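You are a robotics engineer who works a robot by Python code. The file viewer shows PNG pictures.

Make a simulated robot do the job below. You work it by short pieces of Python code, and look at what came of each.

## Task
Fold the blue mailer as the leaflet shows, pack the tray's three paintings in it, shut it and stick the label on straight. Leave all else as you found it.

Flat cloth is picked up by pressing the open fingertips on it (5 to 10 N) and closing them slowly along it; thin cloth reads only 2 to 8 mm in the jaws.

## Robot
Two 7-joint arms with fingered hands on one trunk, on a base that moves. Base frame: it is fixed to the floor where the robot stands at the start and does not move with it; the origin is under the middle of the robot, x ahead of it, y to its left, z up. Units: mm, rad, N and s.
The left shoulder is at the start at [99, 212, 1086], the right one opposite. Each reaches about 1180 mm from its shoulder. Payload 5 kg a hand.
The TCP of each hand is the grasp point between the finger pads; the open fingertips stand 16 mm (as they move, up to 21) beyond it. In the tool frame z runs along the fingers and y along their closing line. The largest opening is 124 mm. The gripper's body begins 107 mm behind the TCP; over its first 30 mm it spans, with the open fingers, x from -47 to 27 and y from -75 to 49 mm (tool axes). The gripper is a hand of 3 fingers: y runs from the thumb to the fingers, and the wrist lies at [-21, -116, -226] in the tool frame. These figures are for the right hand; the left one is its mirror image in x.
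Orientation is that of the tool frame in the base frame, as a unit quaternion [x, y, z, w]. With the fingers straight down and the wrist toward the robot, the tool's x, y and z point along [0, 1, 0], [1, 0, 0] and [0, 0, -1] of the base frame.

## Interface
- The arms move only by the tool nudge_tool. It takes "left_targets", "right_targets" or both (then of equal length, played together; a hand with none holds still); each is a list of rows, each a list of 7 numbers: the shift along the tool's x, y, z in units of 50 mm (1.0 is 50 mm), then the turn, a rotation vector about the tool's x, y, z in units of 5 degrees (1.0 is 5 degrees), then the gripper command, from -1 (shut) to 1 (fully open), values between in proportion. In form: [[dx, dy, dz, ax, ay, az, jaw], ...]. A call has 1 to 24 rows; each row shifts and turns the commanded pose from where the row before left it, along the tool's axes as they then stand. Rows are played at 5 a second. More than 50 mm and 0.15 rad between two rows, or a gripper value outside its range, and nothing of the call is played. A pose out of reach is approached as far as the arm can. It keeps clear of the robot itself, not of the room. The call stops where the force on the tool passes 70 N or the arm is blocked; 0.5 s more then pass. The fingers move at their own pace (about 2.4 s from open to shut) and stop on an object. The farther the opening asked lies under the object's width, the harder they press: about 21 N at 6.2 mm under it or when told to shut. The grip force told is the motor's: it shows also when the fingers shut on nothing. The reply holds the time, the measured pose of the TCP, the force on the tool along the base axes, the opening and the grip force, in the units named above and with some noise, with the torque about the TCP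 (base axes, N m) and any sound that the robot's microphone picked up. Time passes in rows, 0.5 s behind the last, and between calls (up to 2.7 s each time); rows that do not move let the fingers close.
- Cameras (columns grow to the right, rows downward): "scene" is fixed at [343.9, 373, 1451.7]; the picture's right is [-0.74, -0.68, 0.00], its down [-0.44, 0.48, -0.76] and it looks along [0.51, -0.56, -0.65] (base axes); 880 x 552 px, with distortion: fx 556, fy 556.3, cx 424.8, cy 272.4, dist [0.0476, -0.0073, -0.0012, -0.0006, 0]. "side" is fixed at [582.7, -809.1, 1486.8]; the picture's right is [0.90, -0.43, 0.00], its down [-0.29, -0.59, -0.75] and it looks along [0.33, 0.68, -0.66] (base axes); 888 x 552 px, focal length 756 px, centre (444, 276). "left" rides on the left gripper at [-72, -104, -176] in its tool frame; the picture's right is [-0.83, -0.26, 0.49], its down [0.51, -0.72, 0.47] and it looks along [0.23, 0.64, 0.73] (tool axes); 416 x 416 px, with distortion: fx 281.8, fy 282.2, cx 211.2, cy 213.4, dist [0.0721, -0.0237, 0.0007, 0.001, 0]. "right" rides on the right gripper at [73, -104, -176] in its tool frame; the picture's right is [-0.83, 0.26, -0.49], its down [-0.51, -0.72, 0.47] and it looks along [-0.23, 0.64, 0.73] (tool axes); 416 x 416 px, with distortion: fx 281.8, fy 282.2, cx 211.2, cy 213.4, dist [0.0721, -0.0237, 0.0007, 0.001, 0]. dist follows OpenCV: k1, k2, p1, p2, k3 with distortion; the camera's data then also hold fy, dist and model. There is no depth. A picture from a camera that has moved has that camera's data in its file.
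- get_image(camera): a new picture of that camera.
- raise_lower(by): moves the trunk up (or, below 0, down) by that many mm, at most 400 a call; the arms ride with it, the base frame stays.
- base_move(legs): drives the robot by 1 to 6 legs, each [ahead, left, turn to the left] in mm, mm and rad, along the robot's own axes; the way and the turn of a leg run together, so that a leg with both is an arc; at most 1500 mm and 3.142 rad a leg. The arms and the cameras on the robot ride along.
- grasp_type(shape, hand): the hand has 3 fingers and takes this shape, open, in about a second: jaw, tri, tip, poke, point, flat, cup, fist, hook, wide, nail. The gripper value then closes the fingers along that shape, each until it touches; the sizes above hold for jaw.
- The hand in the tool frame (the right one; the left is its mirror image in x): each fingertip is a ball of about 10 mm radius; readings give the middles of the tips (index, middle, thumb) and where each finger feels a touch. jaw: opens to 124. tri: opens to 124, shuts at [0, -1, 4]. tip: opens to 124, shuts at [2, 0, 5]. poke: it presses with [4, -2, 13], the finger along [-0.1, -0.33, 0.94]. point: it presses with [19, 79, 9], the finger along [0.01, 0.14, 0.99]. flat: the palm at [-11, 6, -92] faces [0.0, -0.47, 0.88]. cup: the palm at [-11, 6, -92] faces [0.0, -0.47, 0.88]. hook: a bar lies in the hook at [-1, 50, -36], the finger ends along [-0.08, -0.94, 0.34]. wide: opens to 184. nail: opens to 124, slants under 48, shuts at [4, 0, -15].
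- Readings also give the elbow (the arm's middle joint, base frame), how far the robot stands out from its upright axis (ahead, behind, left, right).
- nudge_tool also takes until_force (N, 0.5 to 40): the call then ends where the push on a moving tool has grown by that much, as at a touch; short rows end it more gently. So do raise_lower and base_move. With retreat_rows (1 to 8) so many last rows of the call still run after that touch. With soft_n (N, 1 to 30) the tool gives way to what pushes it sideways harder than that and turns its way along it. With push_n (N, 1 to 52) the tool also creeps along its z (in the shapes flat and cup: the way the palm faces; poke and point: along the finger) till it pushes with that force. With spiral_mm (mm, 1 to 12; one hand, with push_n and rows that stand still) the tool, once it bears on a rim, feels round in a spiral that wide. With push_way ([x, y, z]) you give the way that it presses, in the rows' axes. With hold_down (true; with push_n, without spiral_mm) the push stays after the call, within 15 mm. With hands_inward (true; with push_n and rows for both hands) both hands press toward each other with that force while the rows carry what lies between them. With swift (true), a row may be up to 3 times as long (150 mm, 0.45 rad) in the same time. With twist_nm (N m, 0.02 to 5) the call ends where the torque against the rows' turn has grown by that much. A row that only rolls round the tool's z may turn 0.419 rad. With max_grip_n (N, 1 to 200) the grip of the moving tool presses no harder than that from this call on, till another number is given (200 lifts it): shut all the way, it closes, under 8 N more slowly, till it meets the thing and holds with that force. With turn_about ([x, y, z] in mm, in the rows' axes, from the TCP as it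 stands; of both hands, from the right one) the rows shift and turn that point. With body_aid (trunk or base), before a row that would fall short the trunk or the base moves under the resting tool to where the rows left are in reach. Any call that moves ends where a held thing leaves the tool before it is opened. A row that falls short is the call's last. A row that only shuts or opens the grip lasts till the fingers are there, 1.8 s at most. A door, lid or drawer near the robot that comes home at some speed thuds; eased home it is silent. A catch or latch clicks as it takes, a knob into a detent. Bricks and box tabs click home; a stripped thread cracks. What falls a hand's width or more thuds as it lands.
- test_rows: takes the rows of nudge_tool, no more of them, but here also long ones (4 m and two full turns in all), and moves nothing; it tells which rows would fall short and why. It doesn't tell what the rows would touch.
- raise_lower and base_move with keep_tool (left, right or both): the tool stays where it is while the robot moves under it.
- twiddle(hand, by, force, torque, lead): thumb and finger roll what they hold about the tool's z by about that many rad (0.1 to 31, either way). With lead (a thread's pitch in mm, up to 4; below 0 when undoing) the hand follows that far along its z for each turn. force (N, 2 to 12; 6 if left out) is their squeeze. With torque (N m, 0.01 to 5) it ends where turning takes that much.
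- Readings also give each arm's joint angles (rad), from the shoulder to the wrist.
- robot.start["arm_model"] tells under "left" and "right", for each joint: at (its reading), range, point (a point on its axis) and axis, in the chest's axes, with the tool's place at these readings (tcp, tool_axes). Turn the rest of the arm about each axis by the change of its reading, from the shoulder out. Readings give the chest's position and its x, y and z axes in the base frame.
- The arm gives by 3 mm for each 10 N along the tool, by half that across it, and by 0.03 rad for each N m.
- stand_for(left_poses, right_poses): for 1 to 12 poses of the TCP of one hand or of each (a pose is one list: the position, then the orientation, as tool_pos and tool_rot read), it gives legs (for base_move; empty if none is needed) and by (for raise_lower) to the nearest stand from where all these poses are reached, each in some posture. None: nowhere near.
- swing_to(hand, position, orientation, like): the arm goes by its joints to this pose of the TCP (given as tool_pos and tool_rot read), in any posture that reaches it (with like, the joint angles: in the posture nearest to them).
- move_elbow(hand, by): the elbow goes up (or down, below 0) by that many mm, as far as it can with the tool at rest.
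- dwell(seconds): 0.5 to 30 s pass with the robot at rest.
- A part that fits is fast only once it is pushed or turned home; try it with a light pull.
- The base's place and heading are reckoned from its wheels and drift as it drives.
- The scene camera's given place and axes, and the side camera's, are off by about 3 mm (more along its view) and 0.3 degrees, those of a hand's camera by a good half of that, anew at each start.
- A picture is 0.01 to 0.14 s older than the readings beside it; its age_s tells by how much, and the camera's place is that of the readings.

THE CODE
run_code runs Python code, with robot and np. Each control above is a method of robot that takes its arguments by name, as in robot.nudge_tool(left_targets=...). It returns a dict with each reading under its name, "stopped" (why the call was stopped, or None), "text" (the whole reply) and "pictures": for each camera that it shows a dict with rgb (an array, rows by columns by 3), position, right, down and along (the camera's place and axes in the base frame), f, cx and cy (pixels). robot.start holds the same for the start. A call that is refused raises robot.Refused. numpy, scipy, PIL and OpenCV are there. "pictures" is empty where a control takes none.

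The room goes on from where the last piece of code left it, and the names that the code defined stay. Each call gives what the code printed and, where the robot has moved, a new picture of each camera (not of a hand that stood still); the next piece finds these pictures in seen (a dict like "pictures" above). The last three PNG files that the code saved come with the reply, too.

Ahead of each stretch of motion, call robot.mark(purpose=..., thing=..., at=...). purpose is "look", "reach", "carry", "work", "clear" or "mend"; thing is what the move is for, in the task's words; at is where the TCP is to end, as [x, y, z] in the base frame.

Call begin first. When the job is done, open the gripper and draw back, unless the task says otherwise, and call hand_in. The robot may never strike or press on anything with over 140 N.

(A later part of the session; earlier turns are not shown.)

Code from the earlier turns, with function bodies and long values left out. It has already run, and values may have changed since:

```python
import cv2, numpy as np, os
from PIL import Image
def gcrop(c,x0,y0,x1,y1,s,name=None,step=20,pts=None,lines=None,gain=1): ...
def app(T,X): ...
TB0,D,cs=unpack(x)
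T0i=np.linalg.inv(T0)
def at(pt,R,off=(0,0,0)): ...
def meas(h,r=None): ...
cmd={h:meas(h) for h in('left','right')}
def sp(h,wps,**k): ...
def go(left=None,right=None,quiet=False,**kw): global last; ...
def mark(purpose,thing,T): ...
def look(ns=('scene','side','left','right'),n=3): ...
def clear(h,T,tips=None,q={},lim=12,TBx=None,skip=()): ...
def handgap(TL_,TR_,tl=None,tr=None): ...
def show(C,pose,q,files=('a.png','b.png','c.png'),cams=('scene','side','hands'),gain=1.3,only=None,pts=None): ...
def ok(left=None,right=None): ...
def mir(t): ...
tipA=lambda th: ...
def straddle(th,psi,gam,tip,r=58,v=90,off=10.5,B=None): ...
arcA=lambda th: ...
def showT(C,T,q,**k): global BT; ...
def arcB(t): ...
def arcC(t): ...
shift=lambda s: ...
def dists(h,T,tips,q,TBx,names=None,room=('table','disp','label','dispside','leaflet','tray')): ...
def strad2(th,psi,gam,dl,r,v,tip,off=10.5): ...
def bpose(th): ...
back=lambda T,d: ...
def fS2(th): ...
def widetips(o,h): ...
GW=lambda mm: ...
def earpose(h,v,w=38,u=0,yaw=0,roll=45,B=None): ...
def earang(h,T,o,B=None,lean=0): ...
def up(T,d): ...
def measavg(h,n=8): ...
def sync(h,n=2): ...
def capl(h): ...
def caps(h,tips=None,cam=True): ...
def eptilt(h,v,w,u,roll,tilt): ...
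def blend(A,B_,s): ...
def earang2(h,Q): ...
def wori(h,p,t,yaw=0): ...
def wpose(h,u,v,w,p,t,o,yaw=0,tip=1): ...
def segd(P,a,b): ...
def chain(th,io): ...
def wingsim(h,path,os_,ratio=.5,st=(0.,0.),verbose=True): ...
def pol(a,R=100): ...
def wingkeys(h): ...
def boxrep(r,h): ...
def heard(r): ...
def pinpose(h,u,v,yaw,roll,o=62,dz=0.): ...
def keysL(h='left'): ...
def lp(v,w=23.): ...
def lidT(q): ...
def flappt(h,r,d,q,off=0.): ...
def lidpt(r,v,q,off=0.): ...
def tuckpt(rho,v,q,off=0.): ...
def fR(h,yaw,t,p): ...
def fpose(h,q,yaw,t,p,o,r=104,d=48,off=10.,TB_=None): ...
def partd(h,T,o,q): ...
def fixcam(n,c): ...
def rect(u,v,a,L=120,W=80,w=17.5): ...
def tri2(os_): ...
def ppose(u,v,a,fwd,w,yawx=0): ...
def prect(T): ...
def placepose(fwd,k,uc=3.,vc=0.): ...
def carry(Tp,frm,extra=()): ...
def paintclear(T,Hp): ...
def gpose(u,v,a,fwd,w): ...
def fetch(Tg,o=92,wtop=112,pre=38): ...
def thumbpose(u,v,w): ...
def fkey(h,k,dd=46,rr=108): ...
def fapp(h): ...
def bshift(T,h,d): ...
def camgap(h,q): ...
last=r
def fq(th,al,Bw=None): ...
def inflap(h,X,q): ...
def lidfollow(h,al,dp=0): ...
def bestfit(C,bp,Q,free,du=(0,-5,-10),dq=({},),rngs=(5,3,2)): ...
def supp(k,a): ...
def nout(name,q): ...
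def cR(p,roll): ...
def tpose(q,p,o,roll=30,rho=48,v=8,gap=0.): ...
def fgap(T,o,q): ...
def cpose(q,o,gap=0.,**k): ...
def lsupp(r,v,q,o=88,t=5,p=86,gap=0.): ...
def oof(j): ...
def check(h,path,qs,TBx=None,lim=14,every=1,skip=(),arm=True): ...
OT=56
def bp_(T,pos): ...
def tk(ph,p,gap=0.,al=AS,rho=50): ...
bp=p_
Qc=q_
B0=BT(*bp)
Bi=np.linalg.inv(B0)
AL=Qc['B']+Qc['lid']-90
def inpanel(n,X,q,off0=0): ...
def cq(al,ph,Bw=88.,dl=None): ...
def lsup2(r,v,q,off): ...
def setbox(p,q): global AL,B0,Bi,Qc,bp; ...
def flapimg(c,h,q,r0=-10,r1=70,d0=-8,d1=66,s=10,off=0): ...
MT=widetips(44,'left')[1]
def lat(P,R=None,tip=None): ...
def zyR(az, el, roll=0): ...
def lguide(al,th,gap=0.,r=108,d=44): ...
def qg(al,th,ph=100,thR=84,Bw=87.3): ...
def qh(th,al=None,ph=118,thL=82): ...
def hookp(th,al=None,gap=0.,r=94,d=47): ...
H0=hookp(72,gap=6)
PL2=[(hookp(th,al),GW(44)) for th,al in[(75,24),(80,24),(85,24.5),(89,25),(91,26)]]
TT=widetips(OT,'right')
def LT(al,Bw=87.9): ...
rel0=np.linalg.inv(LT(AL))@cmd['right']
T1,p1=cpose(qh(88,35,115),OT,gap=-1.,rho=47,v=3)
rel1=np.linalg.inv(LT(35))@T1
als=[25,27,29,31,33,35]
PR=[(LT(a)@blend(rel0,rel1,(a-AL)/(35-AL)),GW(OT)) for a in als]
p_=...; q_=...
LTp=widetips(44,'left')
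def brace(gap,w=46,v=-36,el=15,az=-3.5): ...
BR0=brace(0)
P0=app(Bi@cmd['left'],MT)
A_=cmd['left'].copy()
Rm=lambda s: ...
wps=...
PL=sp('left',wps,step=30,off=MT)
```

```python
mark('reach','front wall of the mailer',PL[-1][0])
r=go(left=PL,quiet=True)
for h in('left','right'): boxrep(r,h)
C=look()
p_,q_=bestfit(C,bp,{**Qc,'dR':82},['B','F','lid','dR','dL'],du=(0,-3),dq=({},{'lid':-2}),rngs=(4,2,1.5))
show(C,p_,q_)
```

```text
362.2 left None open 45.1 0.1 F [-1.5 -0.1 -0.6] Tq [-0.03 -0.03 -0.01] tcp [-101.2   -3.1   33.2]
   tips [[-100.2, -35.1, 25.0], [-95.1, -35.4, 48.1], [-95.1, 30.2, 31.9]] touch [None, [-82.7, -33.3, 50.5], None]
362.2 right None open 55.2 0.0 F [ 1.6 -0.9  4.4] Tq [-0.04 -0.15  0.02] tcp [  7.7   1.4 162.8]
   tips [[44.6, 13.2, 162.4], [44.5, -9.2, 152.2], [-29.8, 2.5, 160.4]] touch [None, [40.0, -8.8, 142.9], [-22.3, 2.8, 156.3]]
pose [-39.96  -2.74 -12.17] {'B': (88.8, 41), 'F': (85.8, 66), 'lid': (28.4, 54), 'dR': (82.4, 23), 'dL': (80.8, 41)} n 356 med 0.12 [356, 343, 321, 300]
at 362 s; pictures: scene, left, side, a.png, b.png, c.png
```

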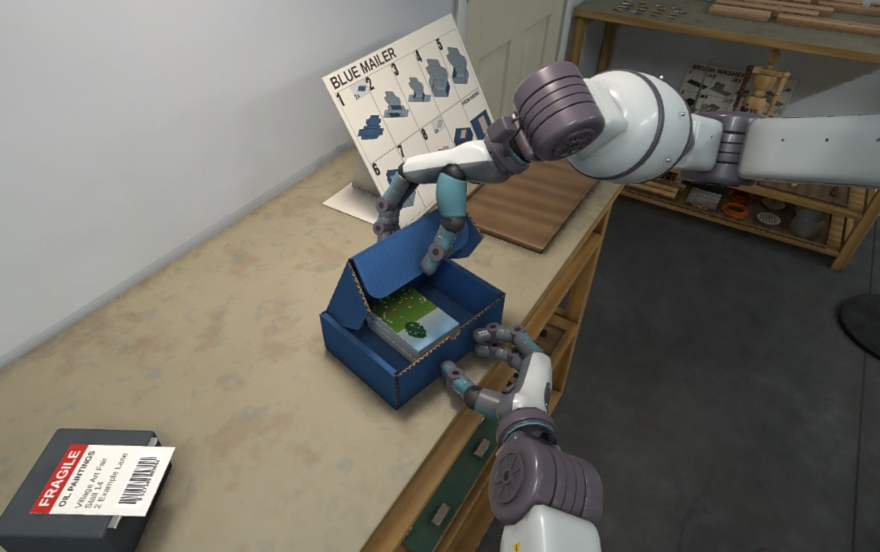

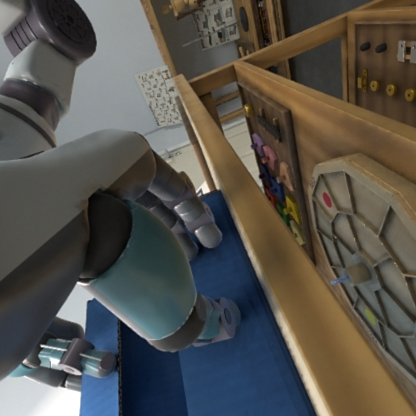

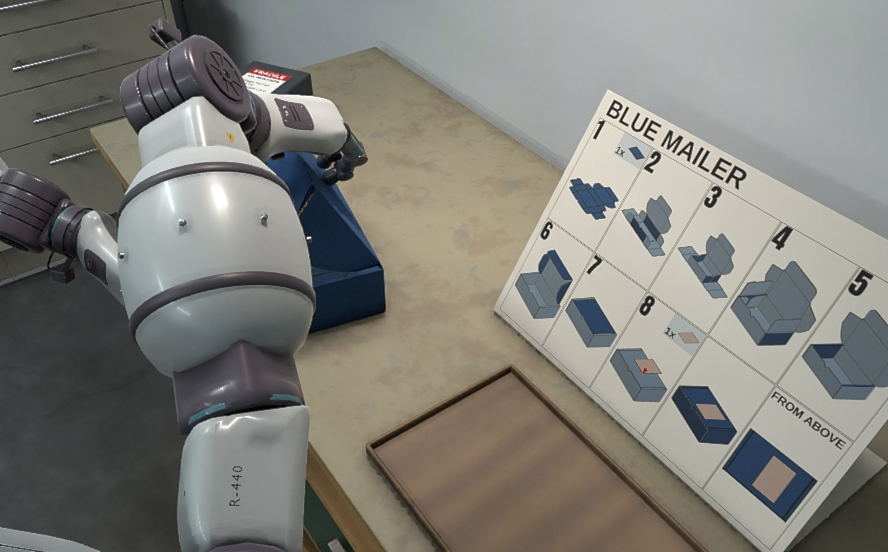

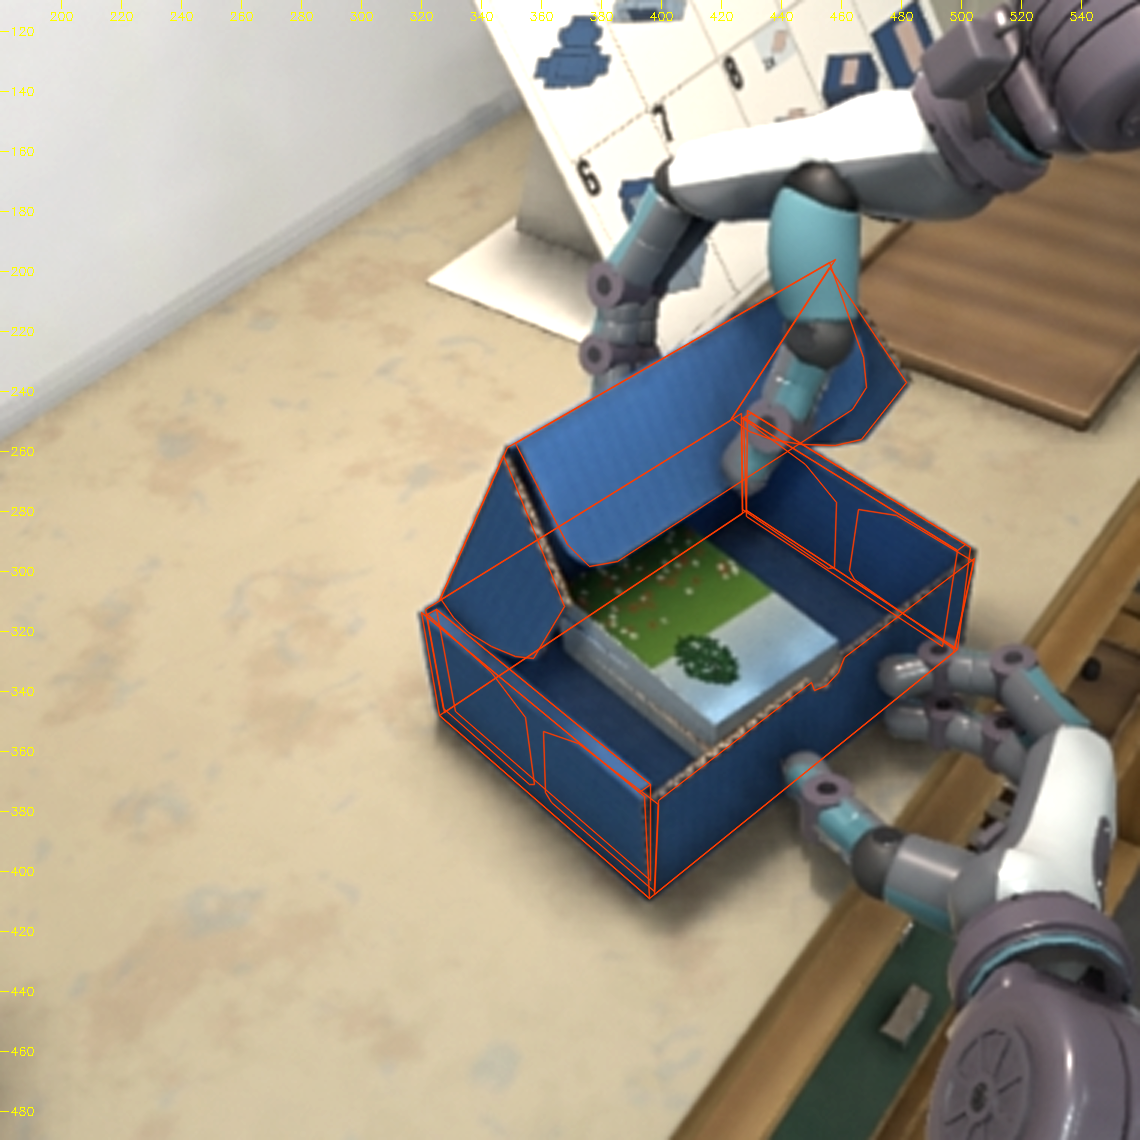

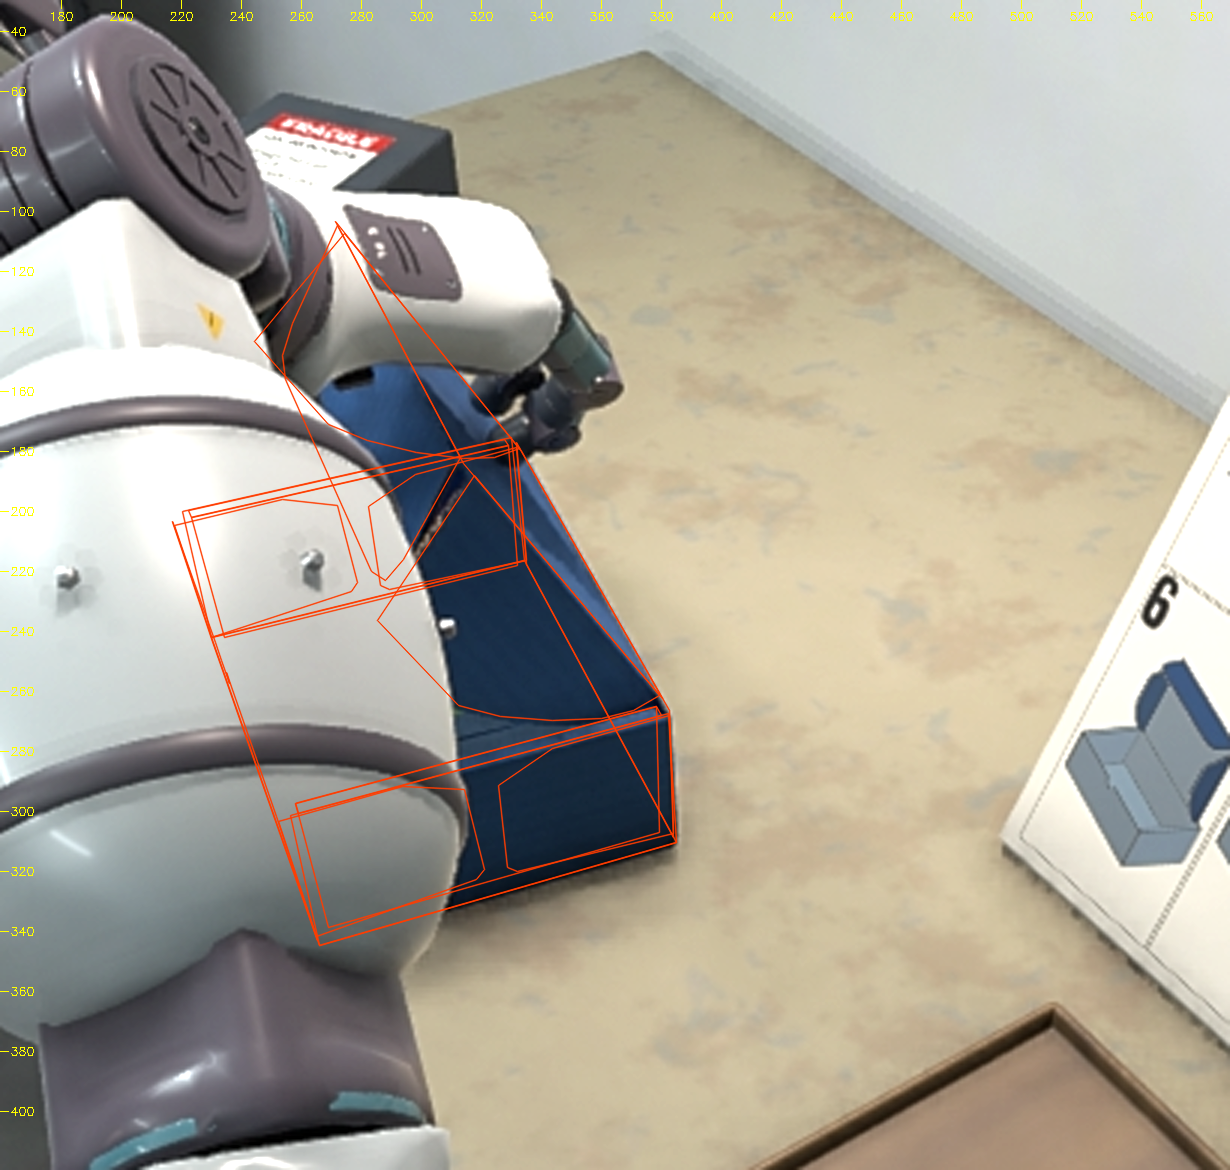

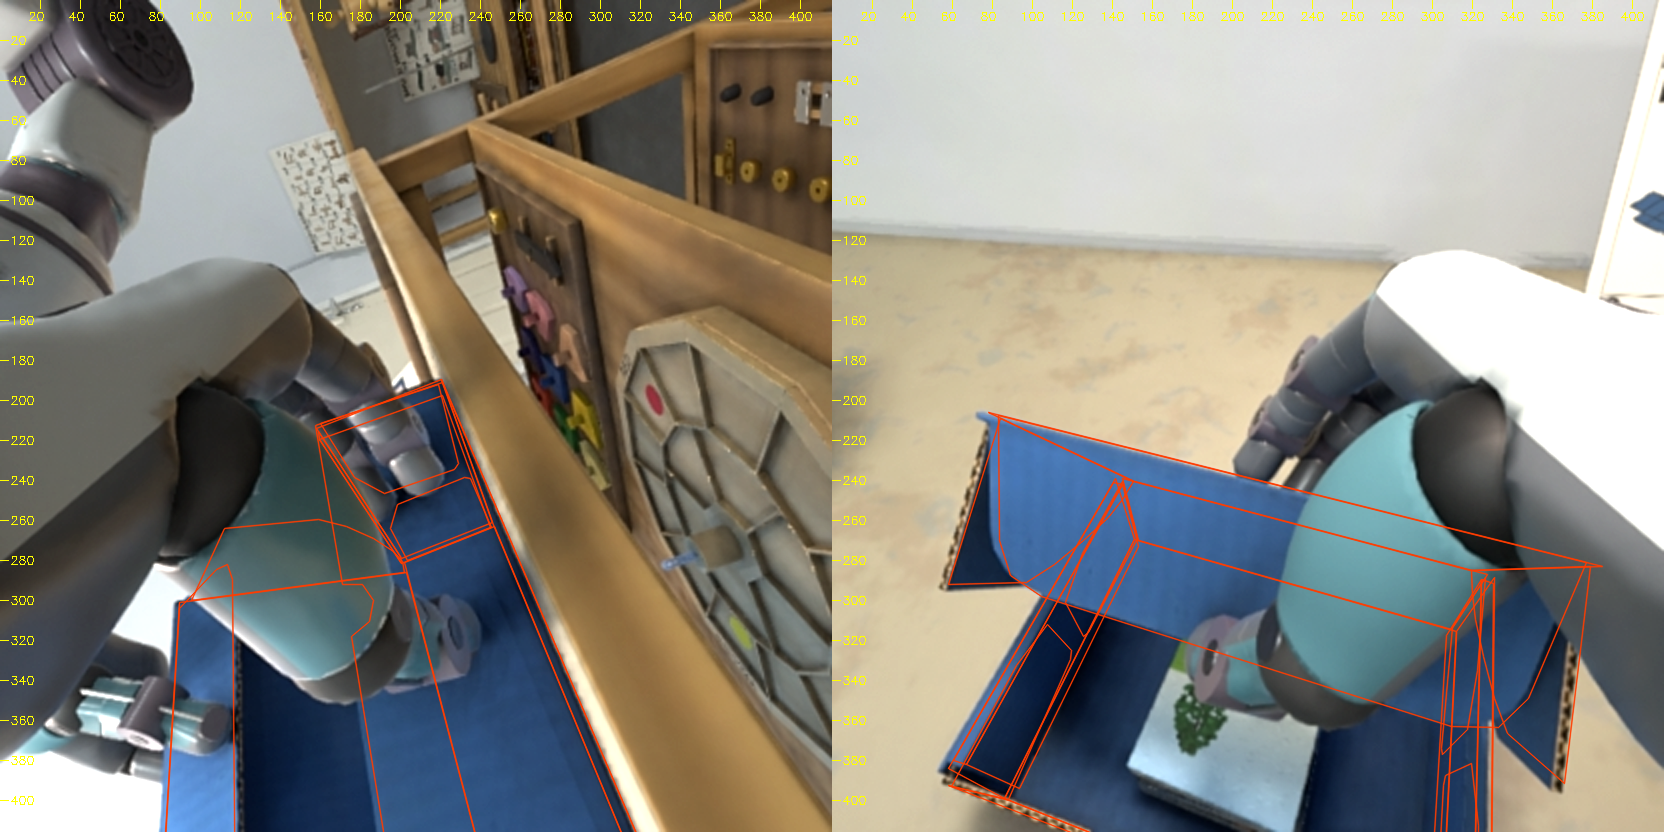

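```python
setbox(p_,q_);print(AL)
print('thumb',inpanel('tuck',app(cmd['right'],TT[2]),Qc),fgap(cmd['right'],OT,Qc))
rel0=np.linalg.inv(LT(AL,Qc['B']))@cmd['right']
AE=60.
qe={**cq(AE,101,88.8),'dL':87,'dR':87}
T1,p1=cpose(qe,OT,gap=-3.,rho=48,v=2);print(p1,fgap(T1,OT,qe))
rel1=np.linalg.inv(LT(AE,88.8))@T1
KS=[(29,.0,1.5),(32,.04,4),(35.5,.1,7),(39,.2,10),(43,.35,13),(47,.5,16),(51,.67,18.5),(55,.83,20.5),(58,.95,21.5),(60,1,22)]
ub=B0[:3,0]
PR=[(up(LT(a,88.8)@blend(rel0,rel1,s),ub*(d-1)),GW(OT)) for a,s,d in KS]
PL=[(up(cmd['left'],ub*d),GW(44)) for a,s,d in KS]
print([handgap(a[0],b[0],LTp,TT)[2] for a,b in zip(PL,PR)],clear('left',PL[-1][0],LTp,qe,40,up(B0,ub*22)),clear('right',PR[-1][0],TT,qe,20,up(B0,ub*22)))
check('right',PR[-1:],qe,TBx=up(B0,ub*22))
if ok(PL,PR):
    mark('work','lid',PR[-1][0])
    r=go(left=PL,right=PR,quiet=True)
    for h in('left','right'): boxrep(r,h)
    C=look()
    p_,q_=bestfit(C,np.array(bp)+[20*ub[0],20*ub[1],0],qe,['B','F','lid','tuck'],du=(0,-5),dq=({},{'lid':-3,'tuck':3},{'lid':-7,'tuck':7}),rngs=(5,3,2,1.5))
    show(C,p_,q_)
```

```text
27.17686939129929
thumb [61.   2.   9.5] [(np.float64(0.9), 95), (np.float64(-4.7), 83)]
24.166830724440764 [(np.float64(4.6), 109), (np.float64(-3.0), 98)]
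[106, 99, 92, 86, 79, 72, 65, 58, 52, 48] {'floor': ('i3', 19.2), 'F': ('m3', -0.4), 'tuck': ('m3', 30.6), 'table': ('i3', 12.5)} {'lid': ('m3', -5.2), 'tuck': ('t3', -1.8)}
r 0 [-22.   0. 122.] o56 {'lid': ('m3', -5.2), 'tuck': ('t3', -1.8)} cam 45.3 {}  [ 1.4  0.6 -1.1  2.3  0.  -1.3  1.6]
364.7 left None open 44.8 0.1 F [-16.   -1.4  -0.6] Tq [ 0.01 -0.14  0.18] tcp [-85.   -5.6  34.3]
   tips [[-83.7, -37.6, 26.1], [-78.0, -39.2, 48.5], [-80.7, 26.8, 33.8]] touch [None, [-65.8, -36.1, 51.8], [-66.5, 28.0, 37.7]]
364.7 right None open 66.8 21.2 F [13.4  0.9  7.7] Tq [ 0.17 -1.35  0.03] tcp [-13.6  -0.7 128.3]
   tips [[29.1, 10.4, 151.1], [38.2, -11.7, 141.7], [-37.5, -1.0, 113.1]] touch [[24.1, 10.1, 146.6], [34.2, -11.3, 135.8], [-53.7, -14.7, 135.1]]
pose [-27.88  -6.45 -11.16] {'B': (90.3, 43), 'F': (90.2, 128), 'lid': (50.3, 23), 'tuck': (94.0, 3)} n 300 med 0.08 [300, 292, 291, 250, 248, 170]
at 365 s; pictures: scene, right, left, side, a.png, b.png, c.png
```

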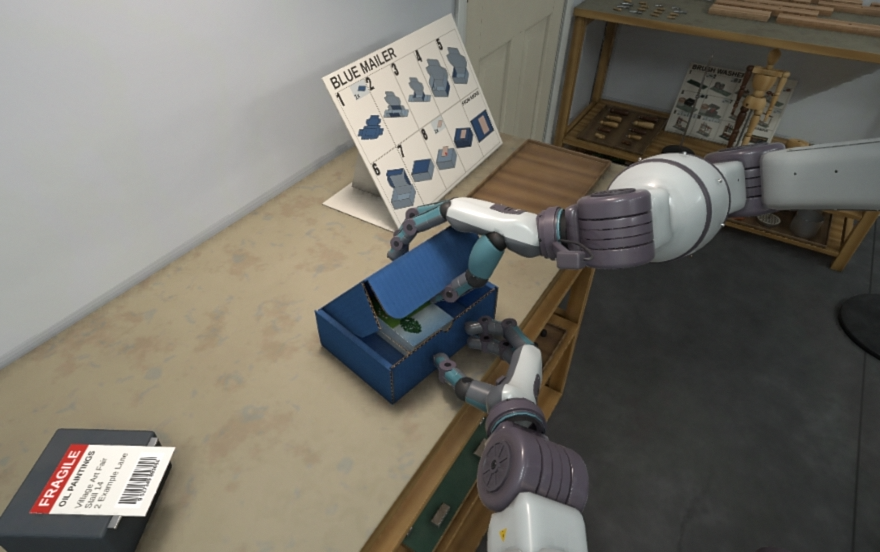

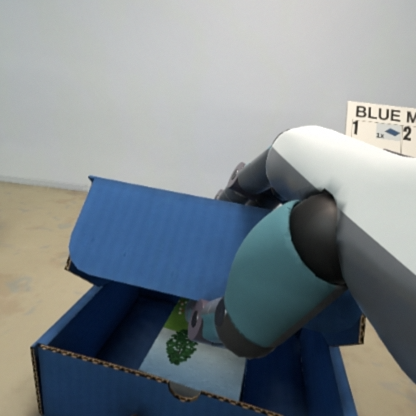

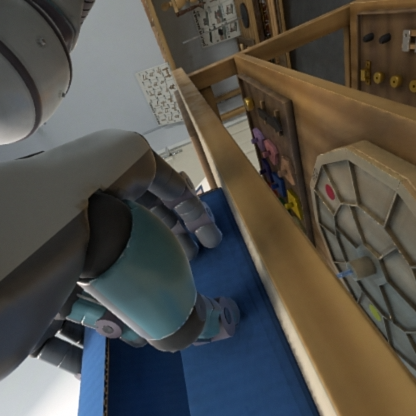

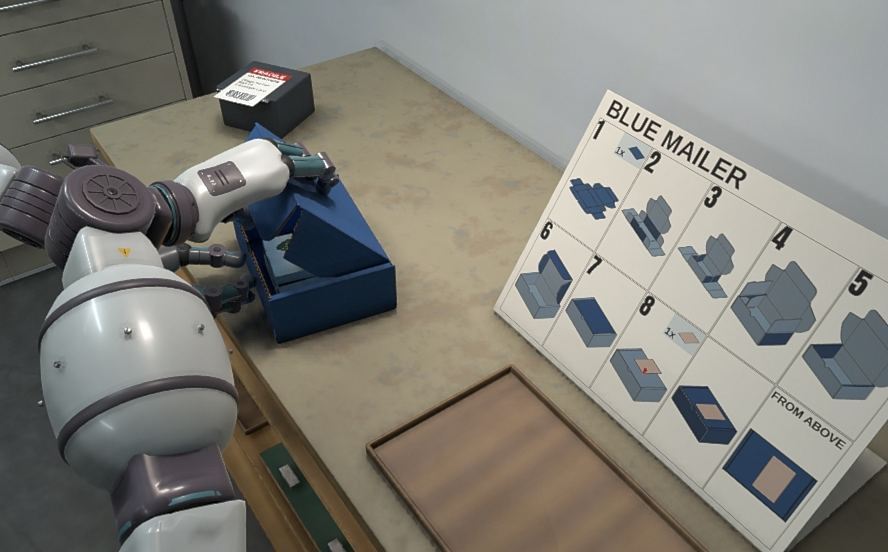

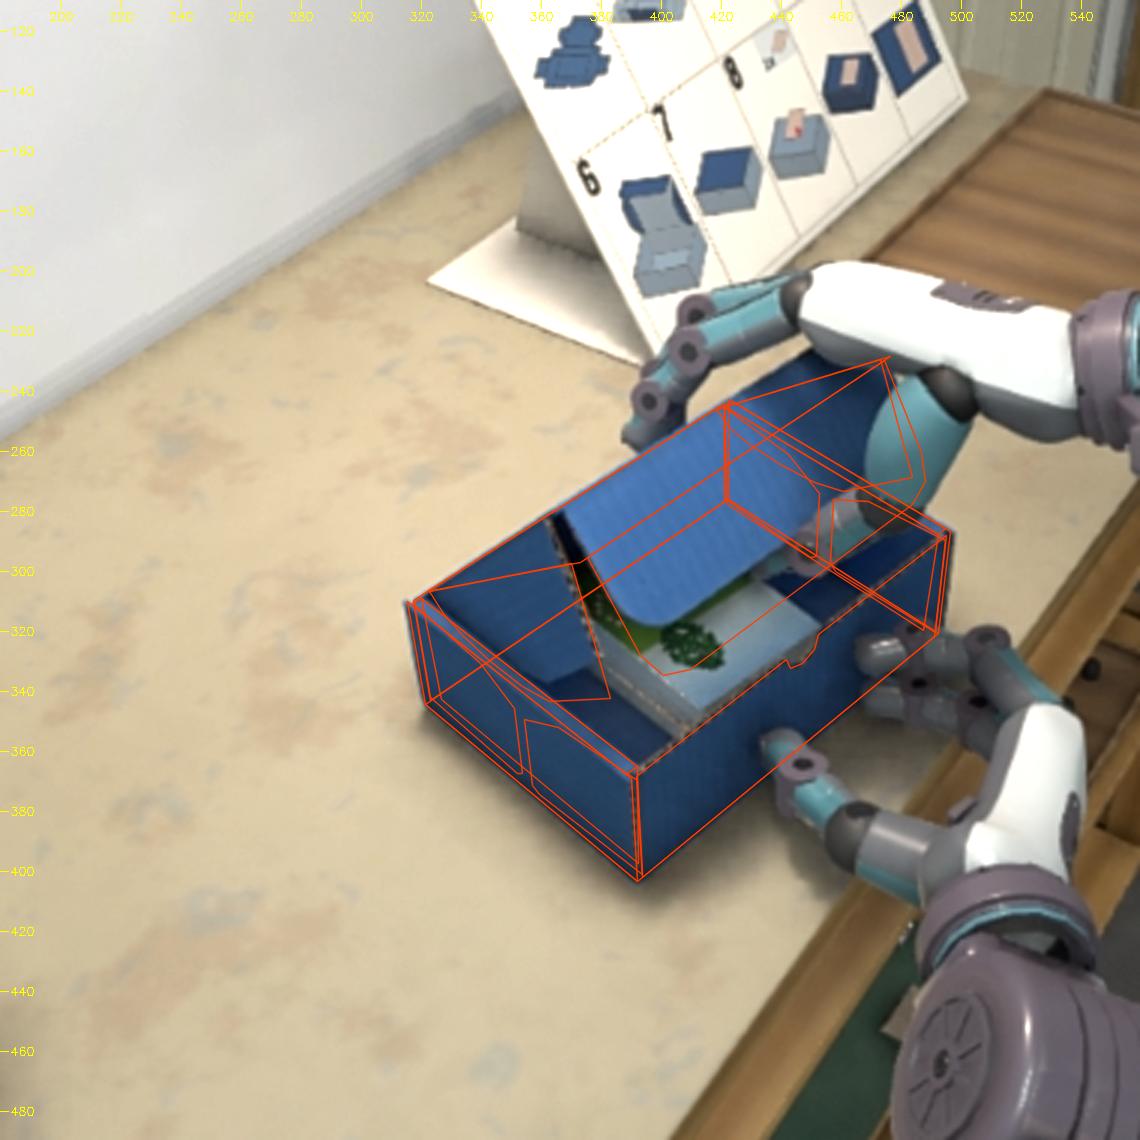

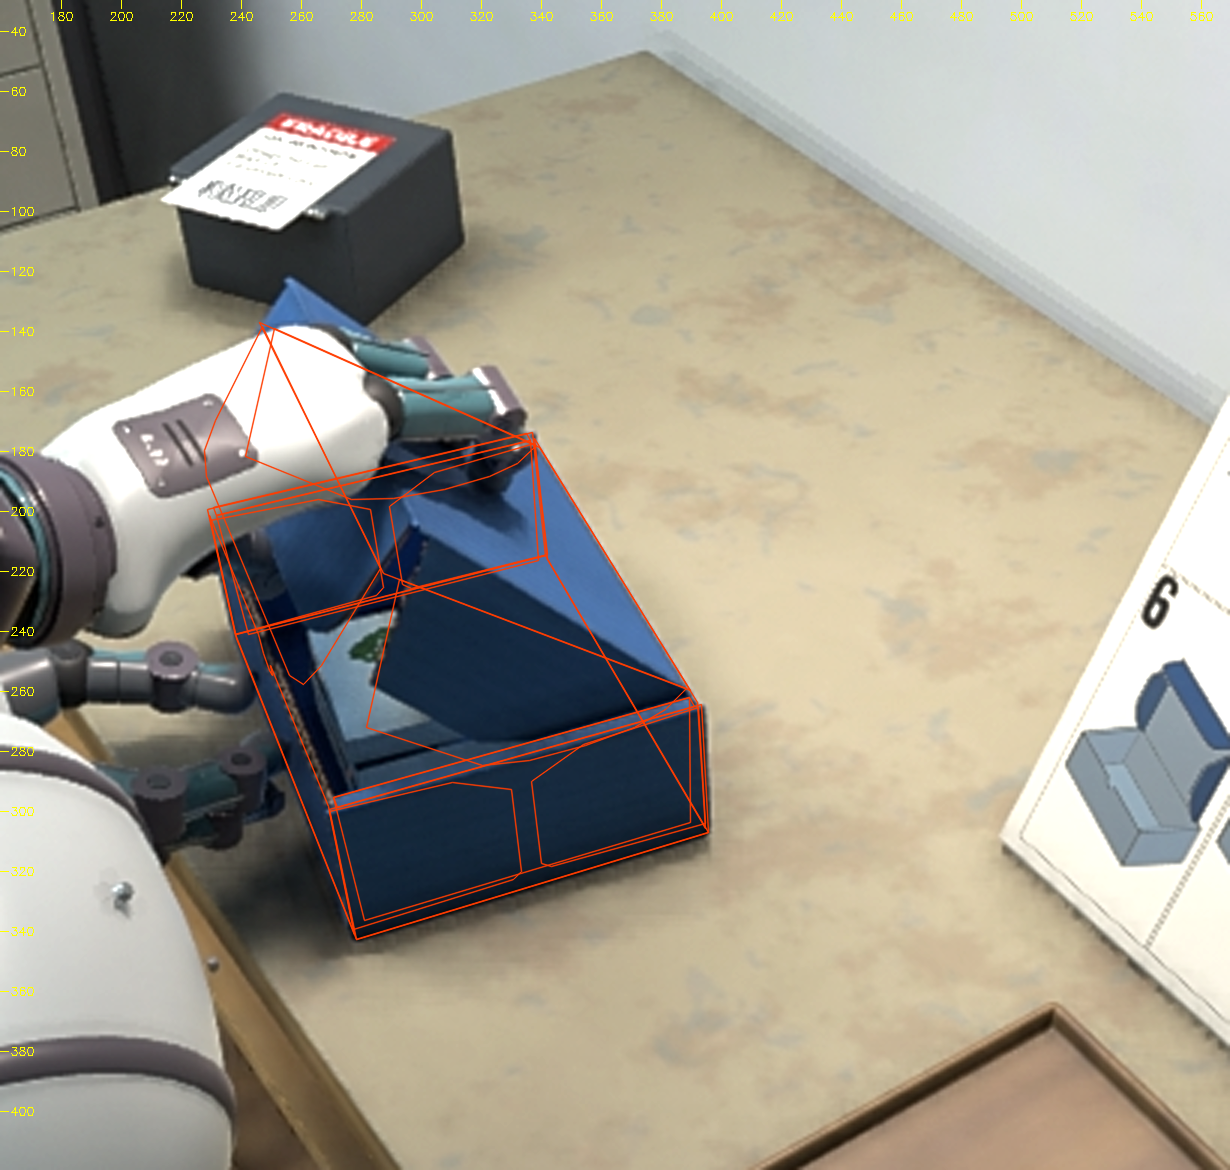

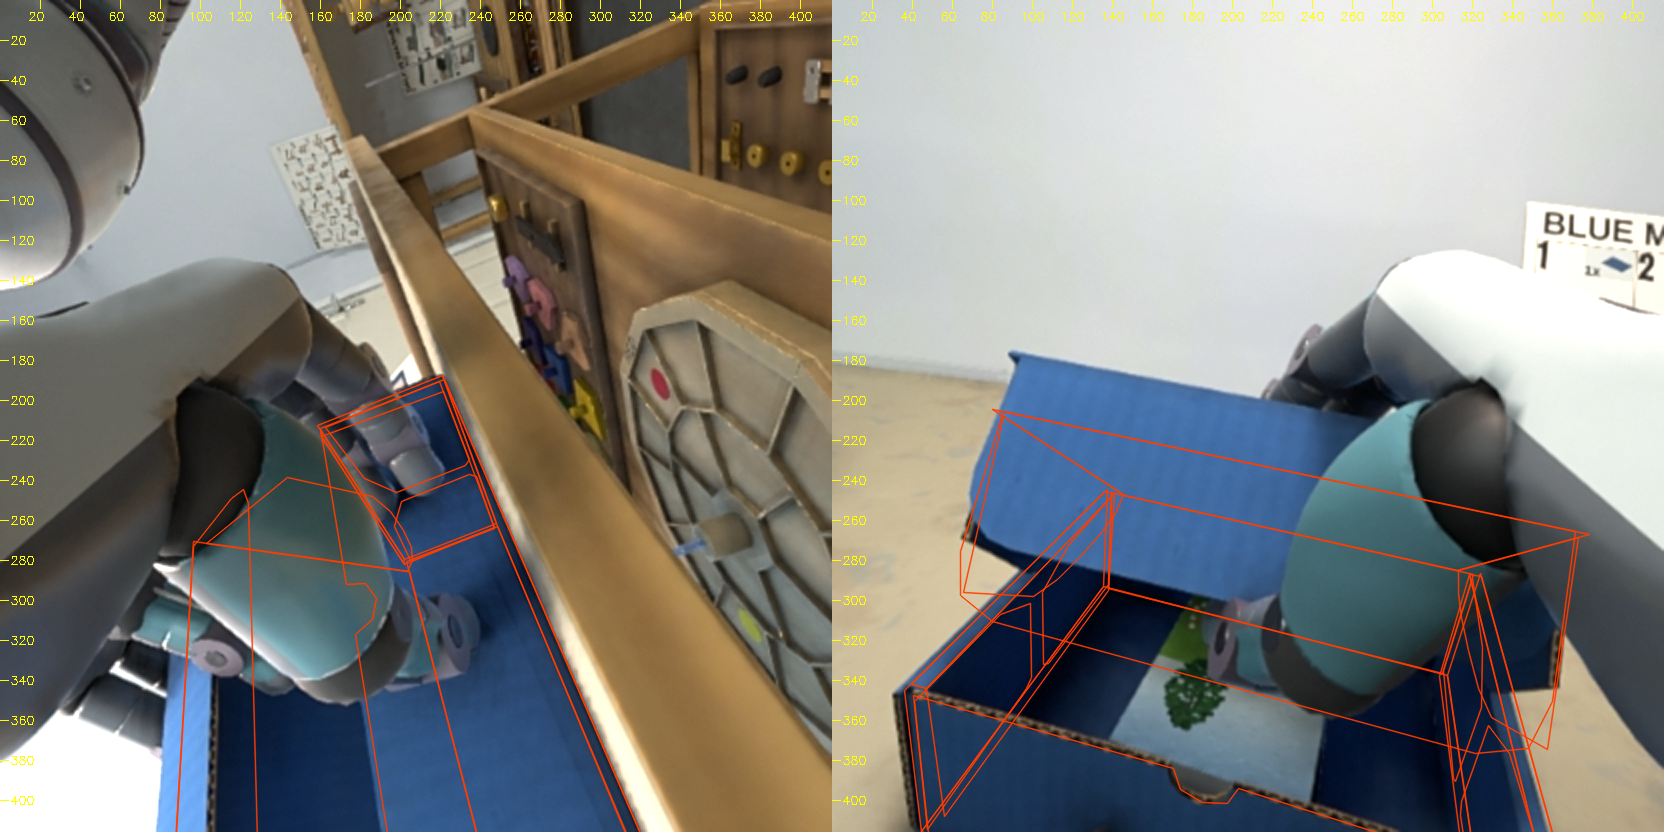

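```python
Bprev=B0.copy()
p_,q_=bestfit(C,[-27.9,-6.4,-11.2],{**cq(41,108,90),'F':90,'dL':84,'dR':84},['B','F','lid','tuck','dL','dR'],du=(0,),dq=({},{'lid':-3,'tuck':5},{'lid':2,'tuck':-4},{'tuck':8}),rngs=(5,3,2,1.5))
show(C,p_,q_,files=('a.png','c.png'),cams=('scene','hands'))
C6=look(('scene','side'),n=8)
a=gcrop(C6['scene'],305,275,405,375,9,None,gain=2.0,step=10)
b=gcrop(C6['side'],285,205,405,305,9,None,gain=3.0,step=10)
Image.fromarray(np.hstack([a,b])).save('b.png')
print(last['text'])
```

```text
pose [-27.95  -6.45 -11.27] {'B': (90.5, 39), 'F': (90.2, 132), 'lid': (40.9, 57), 'tuck': (149.5, 31), 'dL': (87.4, 27), 'dR': (86.3, 21)} n 402 med 0.09 [402, 395, 391, 385]
time: 364.7
left_tool_pos: [659.6, -43.2, 855.3]
left_tool_rot: [0.791, -0.035, 0.611, 0.027]
left_ft_force: [-16.0, -0.8, -0.6]
left_wrist_torque: [0.0, -0.14, 0.18]
left_grip_width: 44.8
left_grip_force: 0.1
left_shape: wide
left_fingertips: [[-7.2, 31.9, 4.8], [15.9, 33.3, 4.7], [0.2, -32.5, 2.8]]
left_touch: [-, [22.1, 29.6, 15.5], [7.5, -34.4, 15.4]]
left_joint angles: [0.948, 0.935, -0.951, 2.239, 0.354, -0.298, -0.887]
left_elbow: [165.9, 423.6, 932.3]
right_tool_pos: [731.1, -41.2, 949.3]
right_tool_rot: [0.638, 0.692, 0.338, -0.013]
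right_ft_force: [13.4, 0.4, 7.7]
right_wrist_torque: [0.12, -1.36, 0.03]
right_grip_width: 66.8
right_grip_force: 21.2
right_shape: wide
right_fingertips: [[10.4, 48.3, 4.8], [-15.0, 52.3, 4.5], [-1.8, -28.2, 2.2]]
right_touch: [[9.2, 41.8, 6.1], [-16.4, 46.1, 7.7], [-0.2, -32.6, -28.0]]
right_joint angles: [1.36, 0.653, -1.131, 2.251, -0.016, -1.321, 1.641]
right_elbow: [505.6, -591.0, 946.7]
left joints allow a turn about the tool's z of: [2.793, -1.745]
right joints allow a turn about the tool's z of: [0.873, -6.109]
trunk travel left (down, up): [-397.0, 166.0]
robot x, y, heading: [42.8, -187.6, 0.175]
stands out: [770.0, 272.0, 669.0, 565.0]
chest position: [102.4, -179.0, 1213.4]
chest axes: [[0.8545, 0.1504, -0.4972], [-0.1733, 0.9849, 0.0], [0.4897, 0.0861, 0.8676]]
at 365 s; pictures: a.png, c.png, b.png
```

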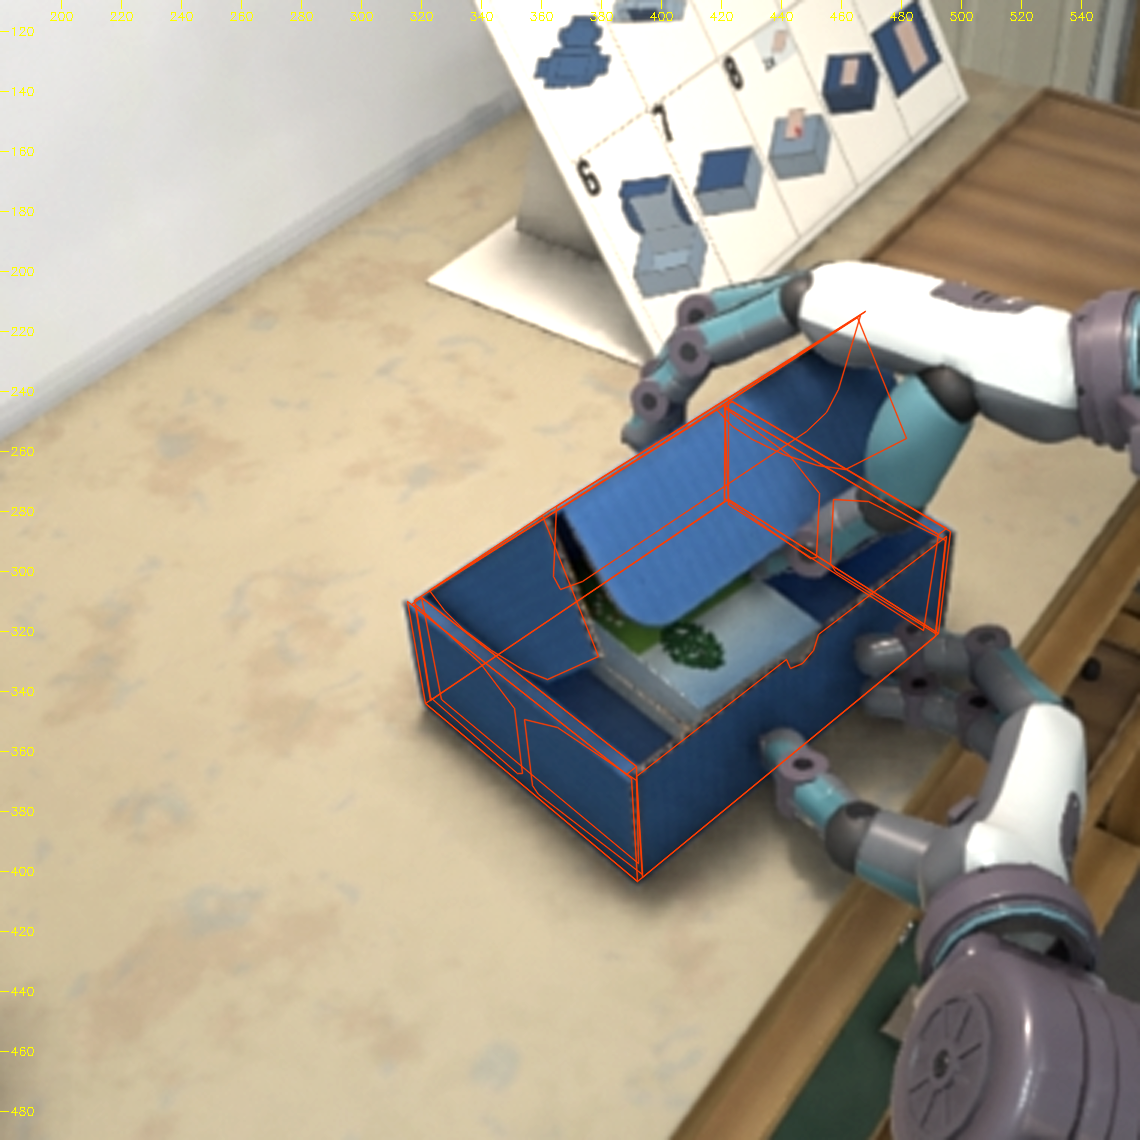

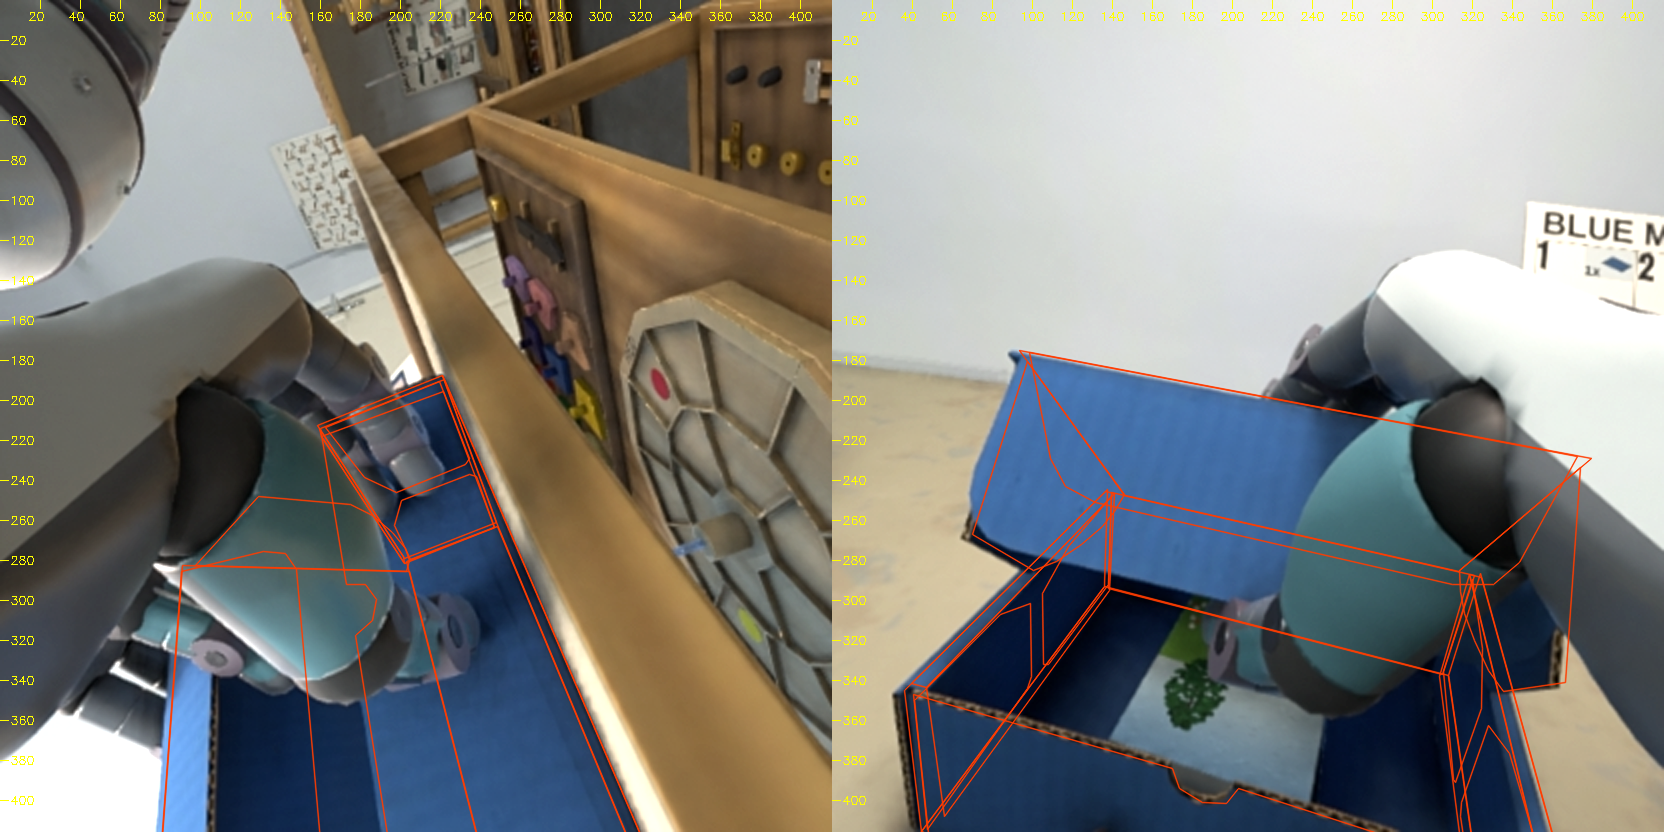

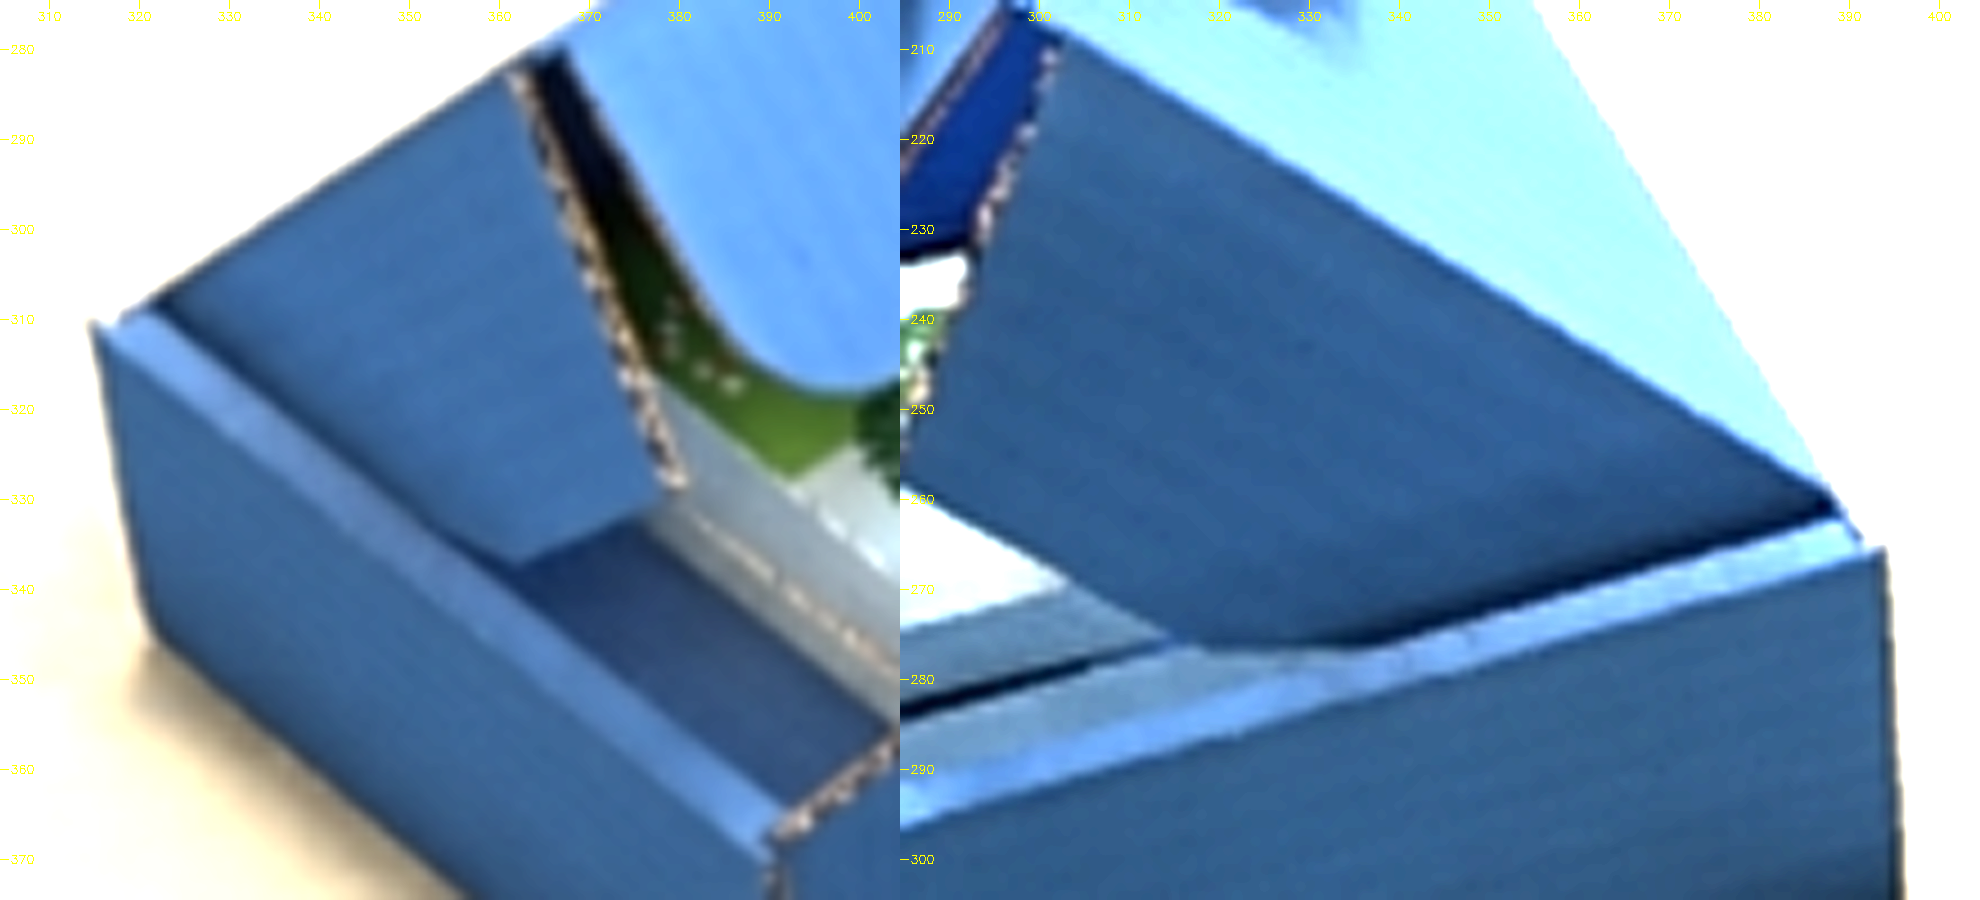

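```python
q_['tuck']=98.
setbox(p_,q_);print(AL)
M=meas('right');print([app(Bi@M,t).round(1) for t in last['right_fingertips']],inpanel('tuck',app(M,last['right_touch'][2]),Qc))
O2=96;T96=widetips(O2,'right')
def fpress(al,r_,p,o=O2,v=-9,gap=0.,Bw=89.,roll=30,TB_=None):
    q=cq(al,90,Bw);R=cR(p,roll);n=nout('lid',q);s=supp(1,R.T@(-n))
    return (B0 if TB_ is None else TB_)@at(lidpt(r_,v,q,1+s+gap),R,widetips(o,'right')[1])
Rb=(Bi@M)[:3,:3];pnow=np.degrees(np.arctan2(Rb[2,1],Rb[0,1]));print('pitch',pnow,inpanel('lid',app(M,last['right_fingertips'][1]),Qc),inpanel('lid',app(M,last['right_fingertips'][0]),Qc))
Tn=fpress(AL+1,87,19,gap=-2,Bw=90)
print((Bi@Tn)[:3,3].round(1),(Bi@M)[:3,3].round(1),(Bi@cmd['right'])[:3,3].round(1),fgap(Tn,O2,Qc),clear('right',Tn,T96,{**Qc,'tuck':88},25,B0),handgap(cmd['left'],Tn,LTp,T96))
```

```text
41.42345006029325
[array([ 16.7,  11.3, 151.1]), array([ 25.5, -11. , 141.7]), array([-50. ,   0.9, 113.1])] [ 64.7 -12.5   1.6]
pitch 26.817643769283226 [ 86.6 -11.    9. ] [99.4 11.3  8.6]
[-35.1   2.4 133.1] [-26.1   0.8 128.3] [-34.9   2.1 121.6] [(np.float64(1.9), 99), (np.float64(-3.0), 87)] {'lid': ('m3', -4.7), 'tuck': ('t2', 5.6)} ('m3', 't3', 54)
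at 365 s; pictures: none, as the robot has not moved
```

```python
PR=[(blend(cmd['right'],Tn,s),GW(o)) for s,o in[(.25,72),(.55,86),(.85,O2),(1,O2)]]
mark('mend','lid',Tn)
r=go(right=PR,quiet=True)
for h in('left','right'): boxrep(r,h)
heard(r)
C=look()
p_,q_=bestfit(C,bp,{**Qc,'tuck':86,'F':87},['B','F','lid','tuck','dL','dR'],du=(3,7),dq=({},{'lid':3},{'lid':-4},{'lid':3,'tuck':-7}),rngs=(5,3,2,1.5))
show(C,p_,q_)
```

```text
366.2 left None open 44.5 8.0 F [-1.1  0.5  0.5] Tq [ 0.01 -0.04 -0.05] tcp [-90.   -0.5  33.1]
   tips [[-89.0, -30.4, 24.2], [-83.6, -32.6, 47.5], [-84.3, 31.2, 32.3]] touch [None, [-71.1, -31.2, 49.7], None]
366.2 right None open 104.1 0.0 F [0.8 0.1 0.8] Tq [-0.02 -0.04  0.  ] tcp [-32.5   2.  132.6]
   tips [[30.0, 11.9, 153.5], [37.3, -9.7, 145.0], [-87.8, 3.5, 111.4]] touch [[22.5, 11.0, 148.7], None, None]
EXTRA ["right joints allow a turn about the tool's z of: [1.396, -6.109]"]
pose [-21.01  -5.63 -11.9 ] {'B': (90.4, 31), 'F': (90.0, 136), 'lid': (38.2, 38), 'tuck': (86.5, 14), 'dL': (86.5, 28), 'dR': (88.6, 9)} n 363 med 0.11 [363, 358, 330, 321, 313, 284, 281, 257]
at 367 s; pictures: scene, right, left, side, a.png, b.png, c.png
```

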